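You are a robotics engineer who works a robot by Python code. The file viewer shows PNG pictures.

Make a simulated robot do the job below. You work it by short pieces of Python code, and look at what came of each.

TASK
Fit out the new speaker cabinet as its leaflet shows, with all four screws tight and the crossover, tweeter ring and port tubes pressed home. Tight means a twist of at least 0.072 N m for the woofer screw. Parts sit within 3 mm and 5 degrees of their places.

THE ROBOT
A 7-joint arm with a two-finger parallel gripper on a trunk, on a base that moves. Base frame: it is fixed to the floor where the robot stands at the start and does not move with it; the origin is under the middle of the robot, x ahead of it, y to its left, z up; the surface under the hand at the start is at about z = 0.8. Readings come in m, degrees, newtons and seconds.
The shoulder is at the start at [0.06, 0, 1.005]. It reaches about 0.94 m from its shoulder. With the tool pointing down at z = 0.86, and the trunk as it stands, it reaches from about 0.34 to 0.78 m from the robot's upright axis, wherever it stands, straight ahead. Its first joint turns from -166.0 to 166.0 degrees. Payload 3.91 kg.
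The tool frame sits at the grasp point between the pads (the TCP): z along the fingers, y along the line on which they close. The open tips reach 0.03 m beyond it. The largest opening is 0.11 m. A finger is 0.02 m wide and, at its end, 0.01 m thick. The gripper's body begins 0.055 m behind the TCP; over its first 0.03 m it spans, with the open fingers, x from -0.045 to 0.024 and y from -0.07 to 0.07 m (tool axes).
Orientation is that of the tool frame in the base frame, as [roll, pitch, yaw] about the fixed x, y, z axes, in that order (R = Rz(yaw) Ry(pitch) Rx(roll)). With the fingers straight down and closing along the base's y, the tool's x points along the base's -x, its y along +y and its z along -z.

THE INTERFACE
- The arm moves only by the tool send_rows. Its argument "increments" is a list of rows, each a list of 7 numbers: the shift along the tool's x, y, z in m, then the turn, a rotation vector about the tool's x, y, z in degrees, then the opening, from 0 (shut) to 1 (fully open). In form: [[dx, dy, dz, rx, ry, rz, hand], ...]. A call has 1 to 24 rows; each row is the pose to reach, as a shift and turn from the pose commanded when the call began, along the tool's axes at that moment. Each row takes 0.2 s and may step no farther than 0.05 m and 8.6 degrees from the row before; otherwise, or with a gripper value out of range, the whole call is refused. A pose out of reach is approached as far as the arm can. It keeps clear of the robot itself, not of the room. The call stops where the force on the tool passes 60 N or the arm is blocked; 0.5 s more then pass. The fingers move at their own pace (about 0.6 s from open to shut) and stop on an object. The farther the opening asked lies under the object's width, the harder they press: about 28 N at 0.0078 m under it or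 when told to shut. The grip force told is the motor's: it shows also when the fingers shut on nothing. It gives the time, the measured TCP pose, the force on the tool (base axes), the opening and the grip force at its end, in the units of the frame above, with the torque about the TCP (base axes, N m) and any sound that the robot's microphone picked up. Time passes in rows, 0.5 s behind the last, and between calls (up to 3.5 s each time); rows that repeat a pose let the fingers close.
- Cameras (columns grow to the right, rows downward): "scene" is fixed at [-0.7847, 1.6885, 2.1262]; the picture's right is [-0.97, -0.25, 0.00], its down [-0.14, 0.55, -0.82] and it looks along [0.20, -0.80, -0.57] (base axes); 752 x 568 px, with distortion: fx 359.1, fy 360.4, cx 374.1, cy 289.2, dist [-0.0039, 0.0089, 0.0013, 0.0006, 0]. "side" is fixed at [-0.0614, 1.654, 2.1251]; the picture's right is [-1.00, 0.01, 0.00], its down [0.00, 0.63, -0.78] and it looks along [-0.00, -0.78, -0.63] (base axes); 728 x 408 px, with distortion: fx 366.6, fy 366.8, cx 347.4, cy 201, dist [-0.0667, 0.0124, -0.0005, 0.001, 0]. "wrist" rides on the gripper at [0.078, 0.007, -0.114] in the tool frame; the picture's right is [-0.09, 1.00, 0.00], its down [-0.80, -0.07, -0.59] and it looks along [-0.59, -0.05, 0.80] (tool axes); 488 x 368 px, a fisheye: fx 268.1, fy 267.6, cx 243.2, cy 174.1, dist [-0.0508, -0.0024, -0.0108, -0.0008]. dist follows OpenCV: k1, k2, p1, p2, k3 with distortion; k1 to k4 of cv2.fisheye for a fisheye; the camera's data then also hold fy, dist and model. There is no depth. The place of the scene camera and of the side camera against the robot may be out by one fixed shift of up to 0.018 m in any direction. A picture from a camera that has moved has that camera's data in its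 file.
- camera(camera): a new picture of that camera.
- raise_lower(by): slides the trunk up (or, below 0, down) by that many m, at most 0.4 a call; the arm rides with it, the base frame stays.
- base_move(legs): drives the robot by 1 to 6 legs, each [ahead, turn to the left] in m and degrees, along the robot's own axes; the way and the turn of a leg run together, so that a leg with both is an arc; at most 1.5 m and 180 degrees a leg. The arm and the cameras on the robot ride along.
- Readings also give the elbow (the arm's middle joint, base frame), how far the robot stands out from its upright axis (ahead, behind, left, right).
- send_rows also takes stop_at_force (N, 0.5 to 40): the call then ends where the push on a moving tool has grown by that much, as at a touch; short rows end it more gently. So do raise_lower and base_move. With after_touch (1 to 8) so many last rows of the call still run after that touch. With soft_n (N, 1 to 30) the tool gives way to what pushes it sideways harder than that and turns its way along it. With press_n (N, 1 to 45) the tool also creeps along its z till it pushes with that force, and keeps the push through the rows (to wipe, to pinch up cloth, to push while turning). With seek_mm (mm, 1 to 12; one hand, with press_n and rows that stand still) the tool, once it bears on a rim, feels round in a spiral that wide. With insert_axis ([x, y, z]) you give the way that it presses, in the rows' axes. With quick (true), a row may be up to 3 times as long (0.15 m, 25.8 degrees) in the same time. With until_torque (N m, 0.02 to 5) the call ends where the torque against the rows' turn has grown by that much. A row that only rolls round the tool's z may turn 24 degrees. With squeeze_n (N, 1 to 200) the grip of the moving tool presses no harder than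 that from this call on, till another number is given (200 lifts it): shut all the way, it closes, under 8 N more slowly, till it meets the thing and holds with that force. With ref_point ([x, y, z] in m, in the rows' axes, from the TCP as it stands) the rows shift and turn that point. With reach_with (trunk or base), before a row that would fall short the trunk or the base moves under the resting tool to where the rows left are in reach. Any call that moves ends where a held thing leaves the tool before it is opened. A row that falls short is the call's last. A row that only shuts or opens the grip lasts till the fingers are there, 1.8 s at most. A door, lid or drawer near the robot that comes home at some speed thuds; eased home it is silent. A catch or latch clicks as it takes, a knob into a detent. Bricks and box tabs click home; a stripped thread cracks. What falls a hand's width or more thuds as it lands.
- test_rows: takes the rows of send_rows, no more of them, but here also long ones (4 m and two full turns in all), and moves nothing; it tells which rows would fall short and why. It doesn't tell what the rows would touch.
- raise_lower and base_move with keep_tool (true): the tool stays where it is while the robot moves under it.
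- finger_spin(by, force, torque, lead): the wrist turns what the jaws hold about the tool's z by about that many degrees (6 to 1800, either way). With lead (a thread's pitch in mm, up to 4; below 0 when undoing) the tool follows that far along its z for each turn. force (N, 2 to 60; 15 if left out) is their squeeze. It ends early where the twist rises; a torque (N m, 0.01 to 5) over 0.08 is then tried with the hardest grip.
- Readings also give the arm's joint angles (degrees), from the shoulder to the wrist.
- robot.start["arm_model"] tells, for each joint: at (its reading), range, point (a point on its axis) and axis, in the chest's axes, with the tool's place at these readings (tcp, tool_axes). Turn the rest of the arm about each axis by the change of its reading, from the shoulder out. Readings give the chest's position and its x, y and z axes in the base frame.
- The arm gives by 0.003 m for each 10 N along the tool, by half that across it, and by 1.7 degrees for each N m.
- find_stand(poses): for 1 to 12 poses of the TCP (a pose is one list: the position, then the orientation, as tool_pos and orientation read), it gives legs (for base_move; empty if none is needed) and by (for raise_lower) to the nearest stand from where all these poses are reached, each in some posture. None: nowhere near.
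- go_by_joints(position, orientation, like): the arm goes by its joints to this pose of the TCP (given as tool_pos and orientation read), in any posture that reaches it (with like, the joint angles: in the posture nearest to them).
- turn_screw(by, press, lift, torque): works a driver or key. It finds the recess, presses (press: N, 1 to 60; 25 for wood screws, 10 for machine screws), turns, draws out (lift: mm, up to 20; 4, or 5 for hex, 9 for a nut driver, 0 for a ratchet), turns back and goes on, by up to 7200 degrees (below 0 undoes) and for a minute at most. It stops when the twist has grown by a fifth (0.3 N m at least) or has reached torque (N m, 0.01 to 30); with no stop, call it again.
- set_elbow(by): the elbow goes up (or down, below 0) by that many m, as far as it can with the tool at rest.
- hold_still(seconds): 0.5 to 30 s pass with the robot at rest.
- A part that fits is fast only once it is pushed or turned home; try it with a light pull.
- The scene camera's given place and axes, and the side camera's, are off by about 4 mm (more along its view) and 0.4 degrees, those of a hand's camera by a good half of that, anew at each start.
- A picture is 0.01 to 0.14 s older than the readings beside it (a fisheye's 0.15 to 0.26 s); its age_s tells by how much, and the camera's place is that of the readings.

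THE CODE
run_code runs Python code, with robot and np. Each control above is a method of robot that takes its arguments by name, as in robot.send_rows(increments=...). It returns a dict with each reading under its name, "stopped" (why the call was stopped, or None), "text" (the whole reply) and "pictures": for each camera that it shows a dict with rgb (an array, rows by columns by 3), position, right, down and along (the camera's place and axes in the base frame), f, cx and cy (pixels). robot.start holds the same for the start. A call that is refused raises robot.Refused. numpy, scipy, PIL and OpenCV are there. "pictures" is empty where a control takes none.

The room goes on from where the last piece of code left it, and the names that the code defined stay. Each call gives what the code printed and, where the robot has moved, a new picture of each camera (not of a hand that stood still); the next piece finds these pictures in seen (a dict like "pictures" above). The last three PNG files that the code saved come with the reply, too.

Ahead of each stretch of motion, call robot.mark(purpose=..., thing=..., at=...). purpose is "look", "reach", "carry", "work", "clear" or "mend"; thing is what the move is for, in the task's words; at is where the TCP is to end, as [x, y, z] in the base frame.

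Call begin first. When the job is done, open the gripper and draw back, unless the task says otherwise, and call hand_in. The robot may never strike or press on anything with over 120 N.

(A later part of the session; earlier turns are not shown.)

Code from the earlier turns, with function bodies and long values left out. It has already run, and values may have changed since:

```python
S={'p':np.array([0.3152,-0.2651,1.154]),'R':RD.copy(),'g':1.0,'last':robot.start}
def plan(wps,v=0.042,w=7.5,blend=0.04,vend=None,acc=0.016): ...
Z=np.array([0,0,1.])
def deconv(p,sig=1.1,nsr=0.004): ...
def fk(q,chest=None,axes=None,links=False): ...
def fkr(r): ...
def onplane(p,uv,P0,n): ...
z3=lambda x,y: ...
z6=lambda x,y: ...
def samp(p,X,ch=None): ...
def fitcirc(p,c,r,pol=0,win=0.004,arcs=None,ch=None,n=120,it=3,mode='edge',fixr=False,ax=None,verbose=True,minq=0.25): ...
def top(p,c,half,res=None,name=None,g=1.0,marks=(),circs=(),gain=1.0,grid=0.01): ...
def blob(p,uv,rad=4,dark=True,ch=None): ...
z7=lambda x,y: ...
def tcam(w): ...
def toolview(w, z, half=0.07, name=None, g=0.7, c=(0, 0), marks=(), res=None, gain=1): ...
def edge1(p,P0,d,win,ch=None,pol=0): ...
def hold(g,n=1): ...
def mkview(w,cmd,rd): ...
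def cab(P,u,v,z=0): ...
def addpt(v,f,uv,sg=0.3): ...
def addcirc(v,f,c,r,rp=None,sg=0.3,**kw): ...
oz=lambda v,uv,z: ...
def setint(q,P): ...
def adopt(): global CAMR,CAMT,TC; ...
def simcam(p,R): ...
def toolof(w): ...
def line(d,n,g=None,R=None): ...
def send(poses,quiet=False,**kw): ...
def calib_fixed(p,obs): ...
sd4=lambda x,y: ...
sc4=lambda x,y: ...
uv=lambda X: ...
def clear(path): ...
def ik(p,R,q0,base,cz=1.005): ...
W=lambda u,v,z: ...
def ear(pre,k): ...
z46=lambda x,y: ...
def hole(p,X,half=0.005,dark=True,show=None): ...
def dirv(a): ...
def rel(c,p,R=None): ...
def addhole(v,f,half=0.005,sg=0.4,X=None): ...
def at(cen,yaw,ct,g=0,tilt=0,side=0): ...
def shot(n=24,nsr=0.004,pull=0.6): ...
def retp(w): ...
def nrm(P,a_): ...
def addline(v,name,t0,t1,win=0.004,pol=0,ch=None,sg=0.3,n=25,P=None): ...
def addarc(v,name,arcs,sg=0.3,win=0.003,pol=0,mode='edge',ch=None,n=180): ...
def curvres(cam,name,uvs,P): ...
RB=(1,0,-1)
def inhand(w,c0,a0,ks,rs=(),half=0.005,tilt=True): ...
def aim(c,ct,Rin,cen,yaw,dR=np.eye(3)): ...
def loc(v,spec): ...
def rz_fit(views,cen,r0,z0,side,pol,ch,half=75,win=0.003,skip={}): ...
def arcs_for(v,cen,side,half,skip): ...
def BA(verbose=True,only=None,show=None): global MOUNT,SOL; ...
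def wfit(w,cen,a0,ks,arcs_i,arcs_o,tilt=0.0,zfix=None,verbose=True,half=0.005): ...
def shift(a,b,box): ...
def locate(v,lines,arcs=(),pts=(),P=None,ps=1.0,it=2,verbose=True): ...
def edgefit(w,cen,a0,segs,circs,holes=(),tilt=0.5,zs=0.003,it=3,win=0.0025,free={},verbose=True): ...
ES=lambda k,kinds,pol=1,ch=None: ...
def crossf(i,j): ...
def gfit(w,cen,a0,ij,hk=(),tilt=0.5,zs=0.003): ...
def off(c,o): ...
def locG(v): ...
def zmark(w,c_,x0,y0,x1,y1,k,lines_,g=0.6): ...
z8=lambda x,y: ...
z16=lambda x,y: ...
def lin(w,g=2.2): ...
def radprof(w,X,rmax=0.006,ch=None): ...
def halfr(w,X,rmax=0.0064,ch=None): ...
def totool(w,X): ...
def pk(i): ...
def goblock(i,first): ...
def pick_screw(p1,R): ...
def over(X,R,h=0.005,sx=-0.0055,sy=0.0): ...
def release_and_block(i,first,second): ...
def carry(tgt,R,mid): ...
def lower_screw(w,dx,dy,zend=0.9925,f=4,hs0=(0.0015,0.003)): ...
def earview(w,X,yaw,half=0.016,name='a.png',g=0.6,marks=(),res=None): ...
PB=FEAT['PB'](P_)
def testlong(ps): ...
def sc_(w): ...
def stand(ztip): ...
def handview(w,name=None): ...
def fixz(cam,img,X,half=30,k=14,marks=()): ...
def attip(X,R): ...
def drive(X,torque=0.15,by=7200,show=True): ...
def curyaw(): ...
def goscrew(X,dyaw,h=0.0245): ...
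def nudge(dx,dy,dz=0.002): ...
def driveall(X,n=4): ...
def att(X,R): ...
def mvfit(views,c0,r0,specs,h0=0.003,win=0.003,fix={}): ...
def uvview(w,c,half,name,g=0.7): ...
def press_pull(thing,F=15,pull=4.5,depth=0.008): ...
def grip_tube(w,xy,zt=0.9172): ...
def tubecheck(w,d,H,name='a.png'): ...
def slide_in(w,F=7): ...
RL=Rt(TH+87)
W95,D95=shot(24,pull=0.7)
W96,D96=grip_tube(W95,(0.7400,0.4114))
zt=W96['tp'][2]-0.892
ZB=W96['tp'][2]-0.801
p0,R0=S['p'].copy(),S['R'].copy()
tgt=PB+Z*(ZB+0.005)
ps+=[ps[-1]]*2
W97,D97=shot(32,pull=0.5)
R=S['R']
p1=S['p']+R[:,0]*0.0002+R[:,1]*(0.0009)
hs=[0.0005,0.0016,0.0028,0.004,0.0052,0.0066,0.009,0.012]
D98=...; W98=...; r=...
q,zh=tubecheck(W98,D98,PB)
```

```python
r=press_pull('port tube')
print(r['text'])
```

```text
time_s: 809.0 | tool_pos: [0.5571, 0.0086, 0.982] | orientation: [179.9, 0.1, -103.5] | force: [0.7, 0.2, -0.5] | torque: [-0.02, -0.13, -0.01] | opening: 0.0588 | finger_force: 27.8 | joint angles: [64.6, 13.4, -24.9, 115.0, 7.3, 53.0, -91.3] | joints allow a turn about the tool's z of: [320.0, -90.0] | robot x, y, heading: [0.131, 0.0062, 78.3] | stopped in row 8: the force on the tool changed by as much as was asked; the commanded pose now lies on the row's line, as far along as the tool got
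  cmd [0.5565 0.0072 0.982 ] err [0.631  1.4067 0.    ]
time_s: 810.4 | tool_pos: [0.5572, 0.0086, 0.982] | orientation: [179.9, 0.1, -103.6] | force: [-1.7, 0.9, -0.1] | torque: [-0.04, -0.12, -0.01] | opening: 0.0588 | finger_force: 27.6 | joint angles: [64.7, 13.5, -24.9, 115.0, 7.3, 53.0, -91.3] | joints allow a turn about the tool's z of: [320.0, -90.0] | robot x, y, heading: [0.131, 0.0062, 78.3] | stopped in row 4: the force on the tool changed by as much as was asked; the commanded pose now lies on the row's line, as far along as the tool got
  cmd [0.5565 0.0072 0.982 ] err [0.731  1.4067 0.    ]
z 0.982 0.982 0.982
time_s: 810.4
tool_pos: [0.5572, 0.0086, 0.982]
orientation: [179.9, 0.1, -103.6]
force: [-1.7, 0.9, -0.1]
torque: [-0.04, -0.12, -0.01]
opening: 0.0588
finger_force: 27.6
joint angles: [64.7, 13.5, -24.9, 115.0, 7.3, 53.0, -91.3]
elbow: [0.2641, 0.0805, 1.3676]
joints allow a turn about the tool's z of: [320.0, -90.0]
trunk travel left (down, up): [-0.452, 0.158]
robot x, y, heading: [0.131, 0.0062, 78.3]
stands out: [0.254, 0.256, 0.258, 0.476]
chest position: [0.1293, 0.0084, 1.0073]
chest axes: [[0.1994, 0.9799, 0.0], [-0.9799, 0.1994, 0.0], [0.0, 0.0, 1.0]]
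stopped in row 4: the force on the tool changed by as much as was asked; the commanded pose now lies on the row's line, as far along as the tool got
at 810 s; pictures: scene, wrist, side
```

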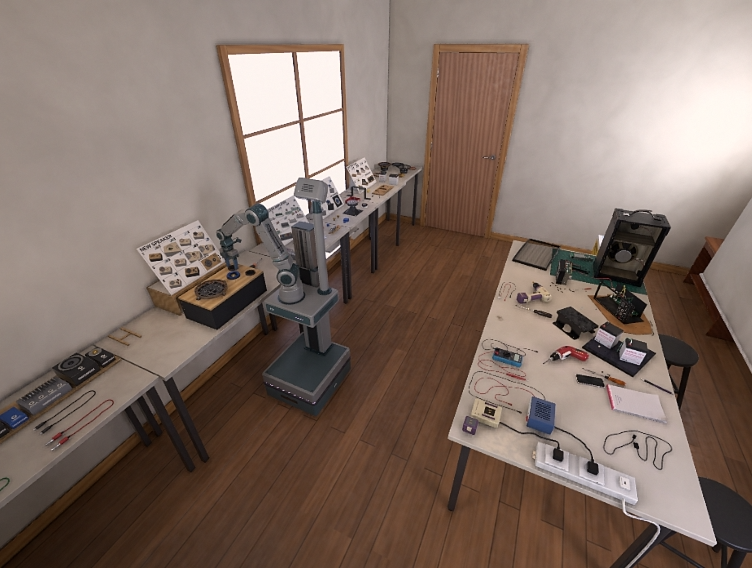

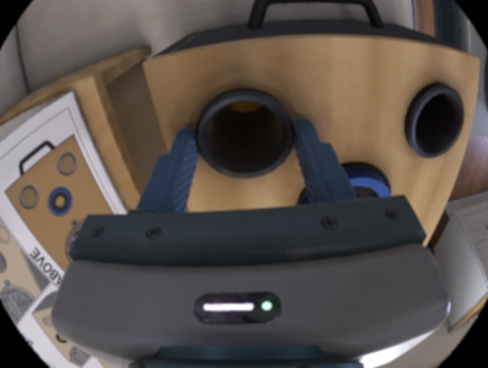

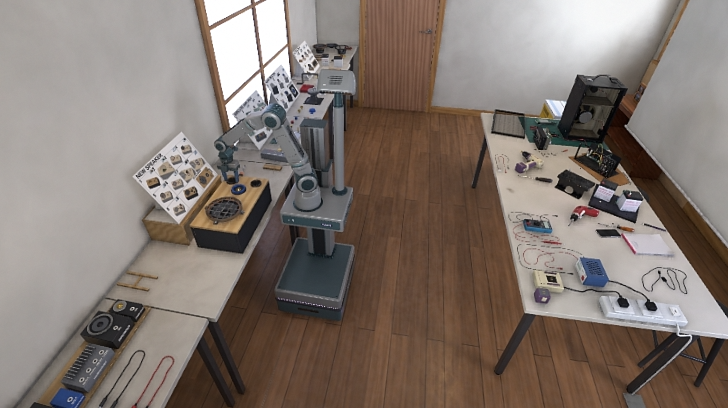

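```python
p0=S['p'].copy(); R0=S['R']
goal=np.array([0.49,0.03,1.13])
robot.mark(purpose='clear',thing='port tube',at=goal.tolist())
ps=[(p0,R0,0.60),(p0+Z*0.004,R0,0.63),(p0+Z*0.016,R0,0.66),(p0+Z*0.034,R0,0.70)]
a=p0+Z*0.034
for t in [0.18,0.38,0.58,0.76,0.9,1.0]:
    q=a+(goal-a)*np.array([t**1.6,t**1.6,t])
    ps.append((q,R0,min(1.0,0.70+0.35*t)))
print(testlong(ps))
r=send(ps)
print(r['text'])
```

```text
10 rows every row is in reach
True
time_s: 813.1 | tool_pos: [0.4914, 0.0315, 1.1309] | orientation: [-179.9, 0.2, -103.6] | force: [0.4, 0.3, -0.6] | torque: [-0.01, 0.0, 0.03] | opening: 0.1097 | finger_force: 0.0 | joint angles: [59.2, -5.9, -23.2, 110.3, -2.3, 74.9, -79.6] | joints allow a turn about the tool's z of: [250.0, -90.0] | robot x, y, heading: [0.131, 0.0062, 78.3]
  cmd [0.49 0.03 1.13] err [1.4 1.5 0.9]
time_s: 813.1
tool_pos: [0.4914, 0.0315, 1.1309]
orientation: [-179.9, 0.2, -103.6]
force: [0.4, 0.3, -0.6]
torque: [-0.01, 0.0, 0.03]
opening: 0.1097
finger_force: 0.0
joint angles: [59.2, -5.9, -23.2, 110.3, -2.3, 74.9, -79.6]
elbow: [0.1435, 0.052, 1.3872]
joints allow a turn about the tool's z of: [250.0, -90.0]
trunk travel left (down, up): [-0.452, 0.158]
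robot x, y, heading: [0.131, 0.0062, 78.3]
stands out: [0.254, 0.256, 0.258, 0.42]
chest position: [0.1295, 0.0084, 1.0072]
chest axes: [[0.1994, 0.9799, 0.0], [-0.9799, 0.1994, 0.0002], [0.0002, 0.0, 1.0]]
at 813 s; pictures: scene, wrist, side
```

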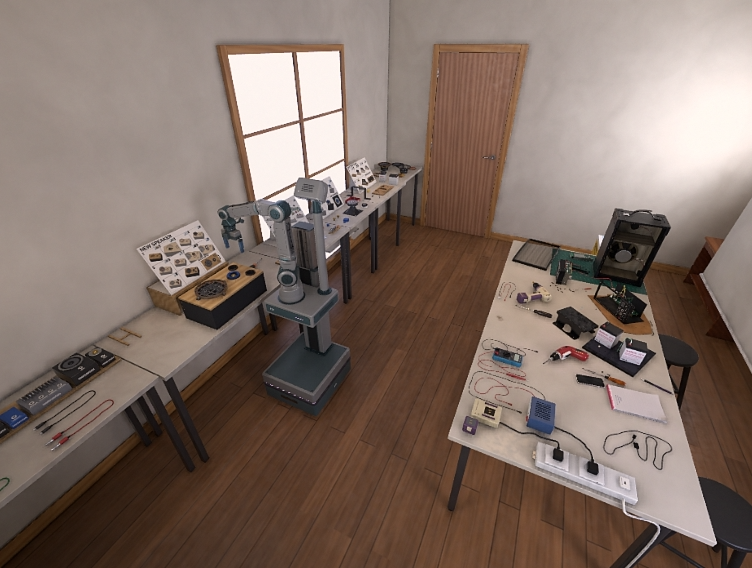

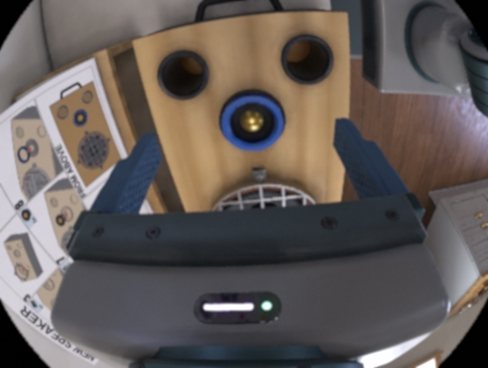

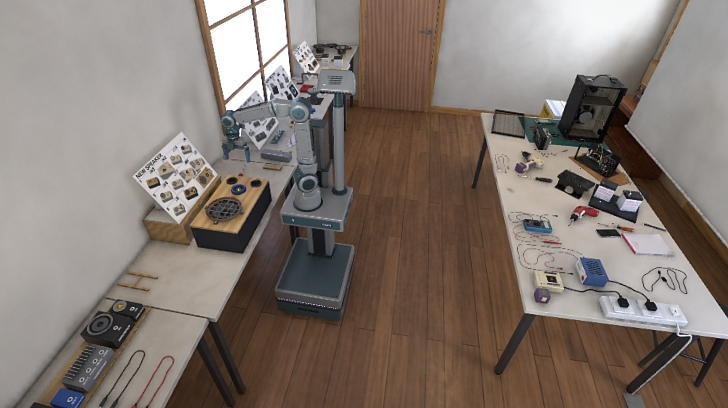

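```python
import cv2
from PIL import Image
def avg(cam,n=8):
    ims=[robot.camera(camera=cam)['pictures'][cam]['rgb'].astype(np.float32) for _ in range(n)]
    return np.mean(ims,0)
w=avg('wrist'); sc=avg('scene'); sd=avg('side')
Image.fromarray(cv2.resize(w[0:260,0:420],None,fx=3,fy=3,interpolation=cv2.INTER_CUBIC).clip(0,255).astype(np.uint8)).save('fin_w.png')
Image.fromarray(cv2.resize(sc[200:370,90:300],None,fx=5,fy=5,interpolation=cv2.INTER_CUBIC).clip(0,255).astype(np.uint8)).save('fin_sc.png')
Image.fromarray(cv2.resize(sd[110:310,100:320],None,fx=5,fy=5,interpolation=cv2.INTER_CUBIC).clip(0,255).astype(np.uint8)).save('fin_sd.png')
```

```text
at 813 s; pictures: fin_w.png, fin_sc.png, fin_sd.png
```

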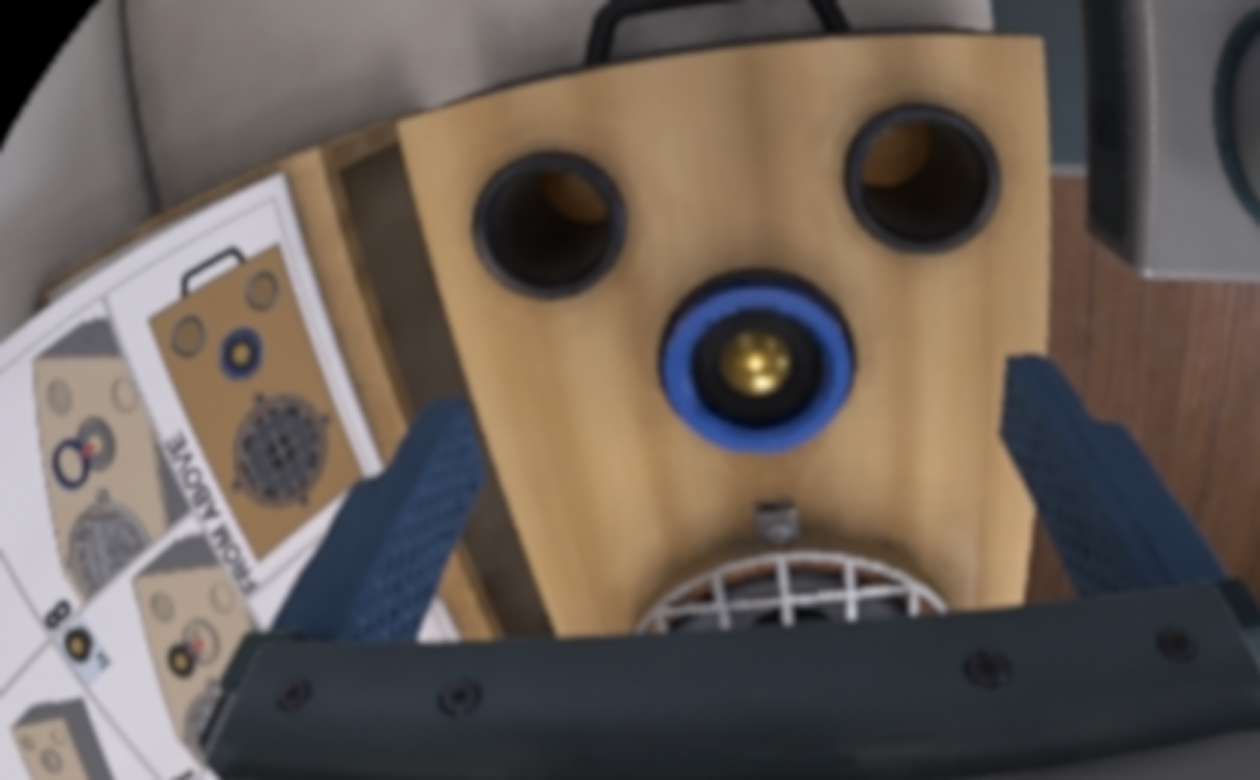

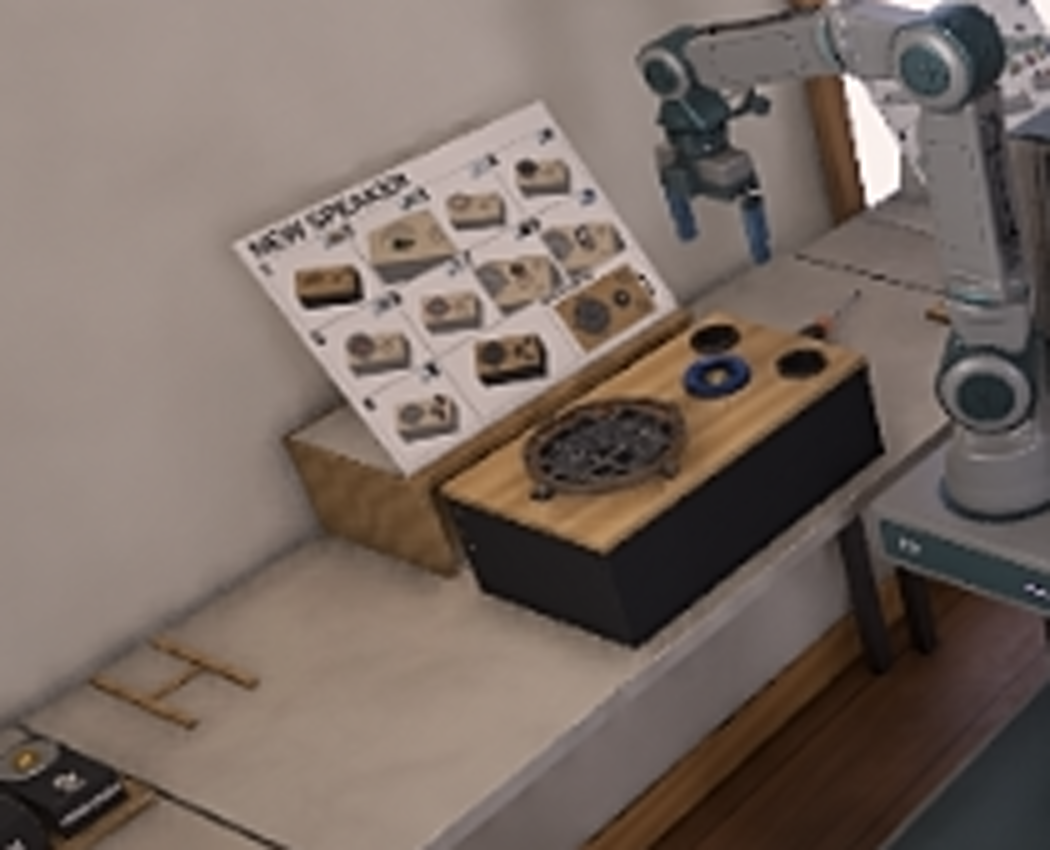

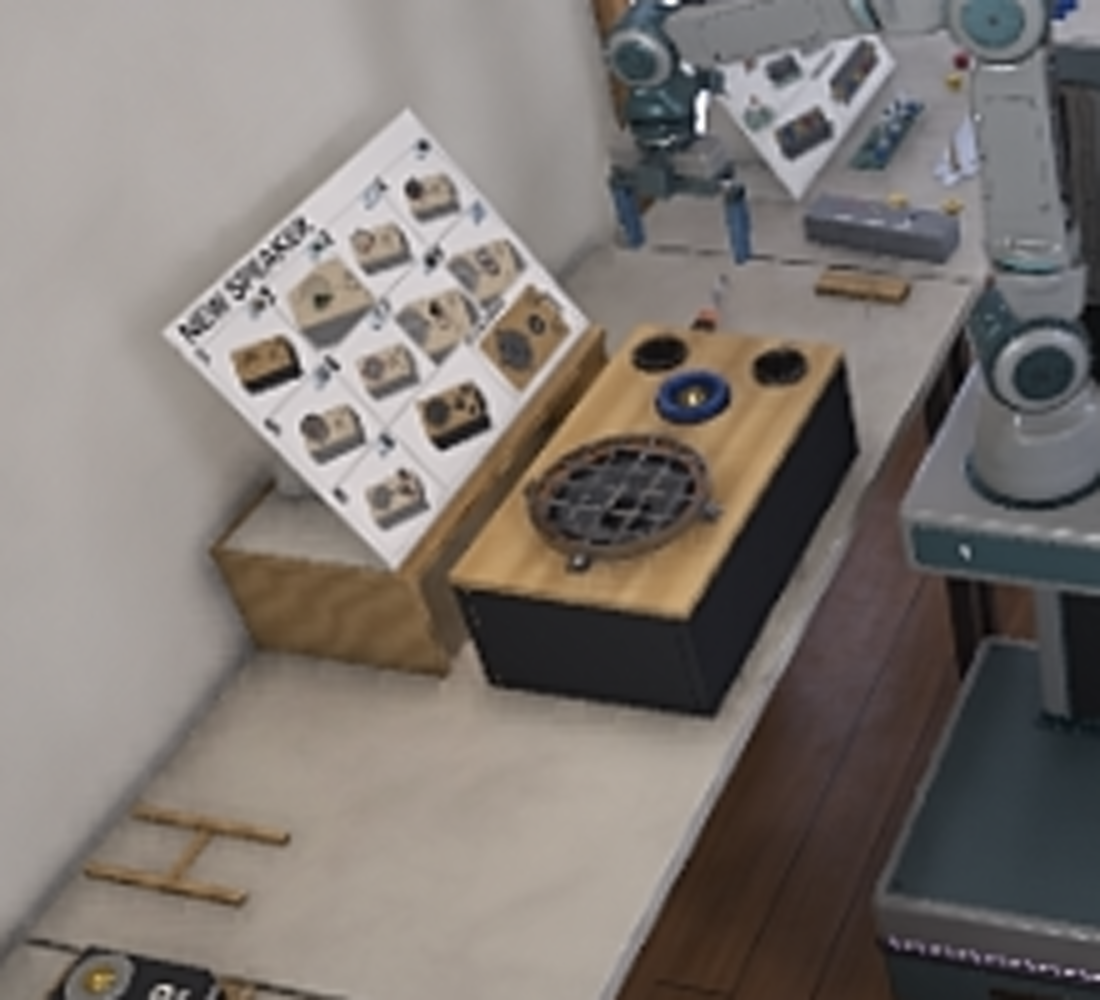

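Request:
hand_in()

```text
Handed in.
```

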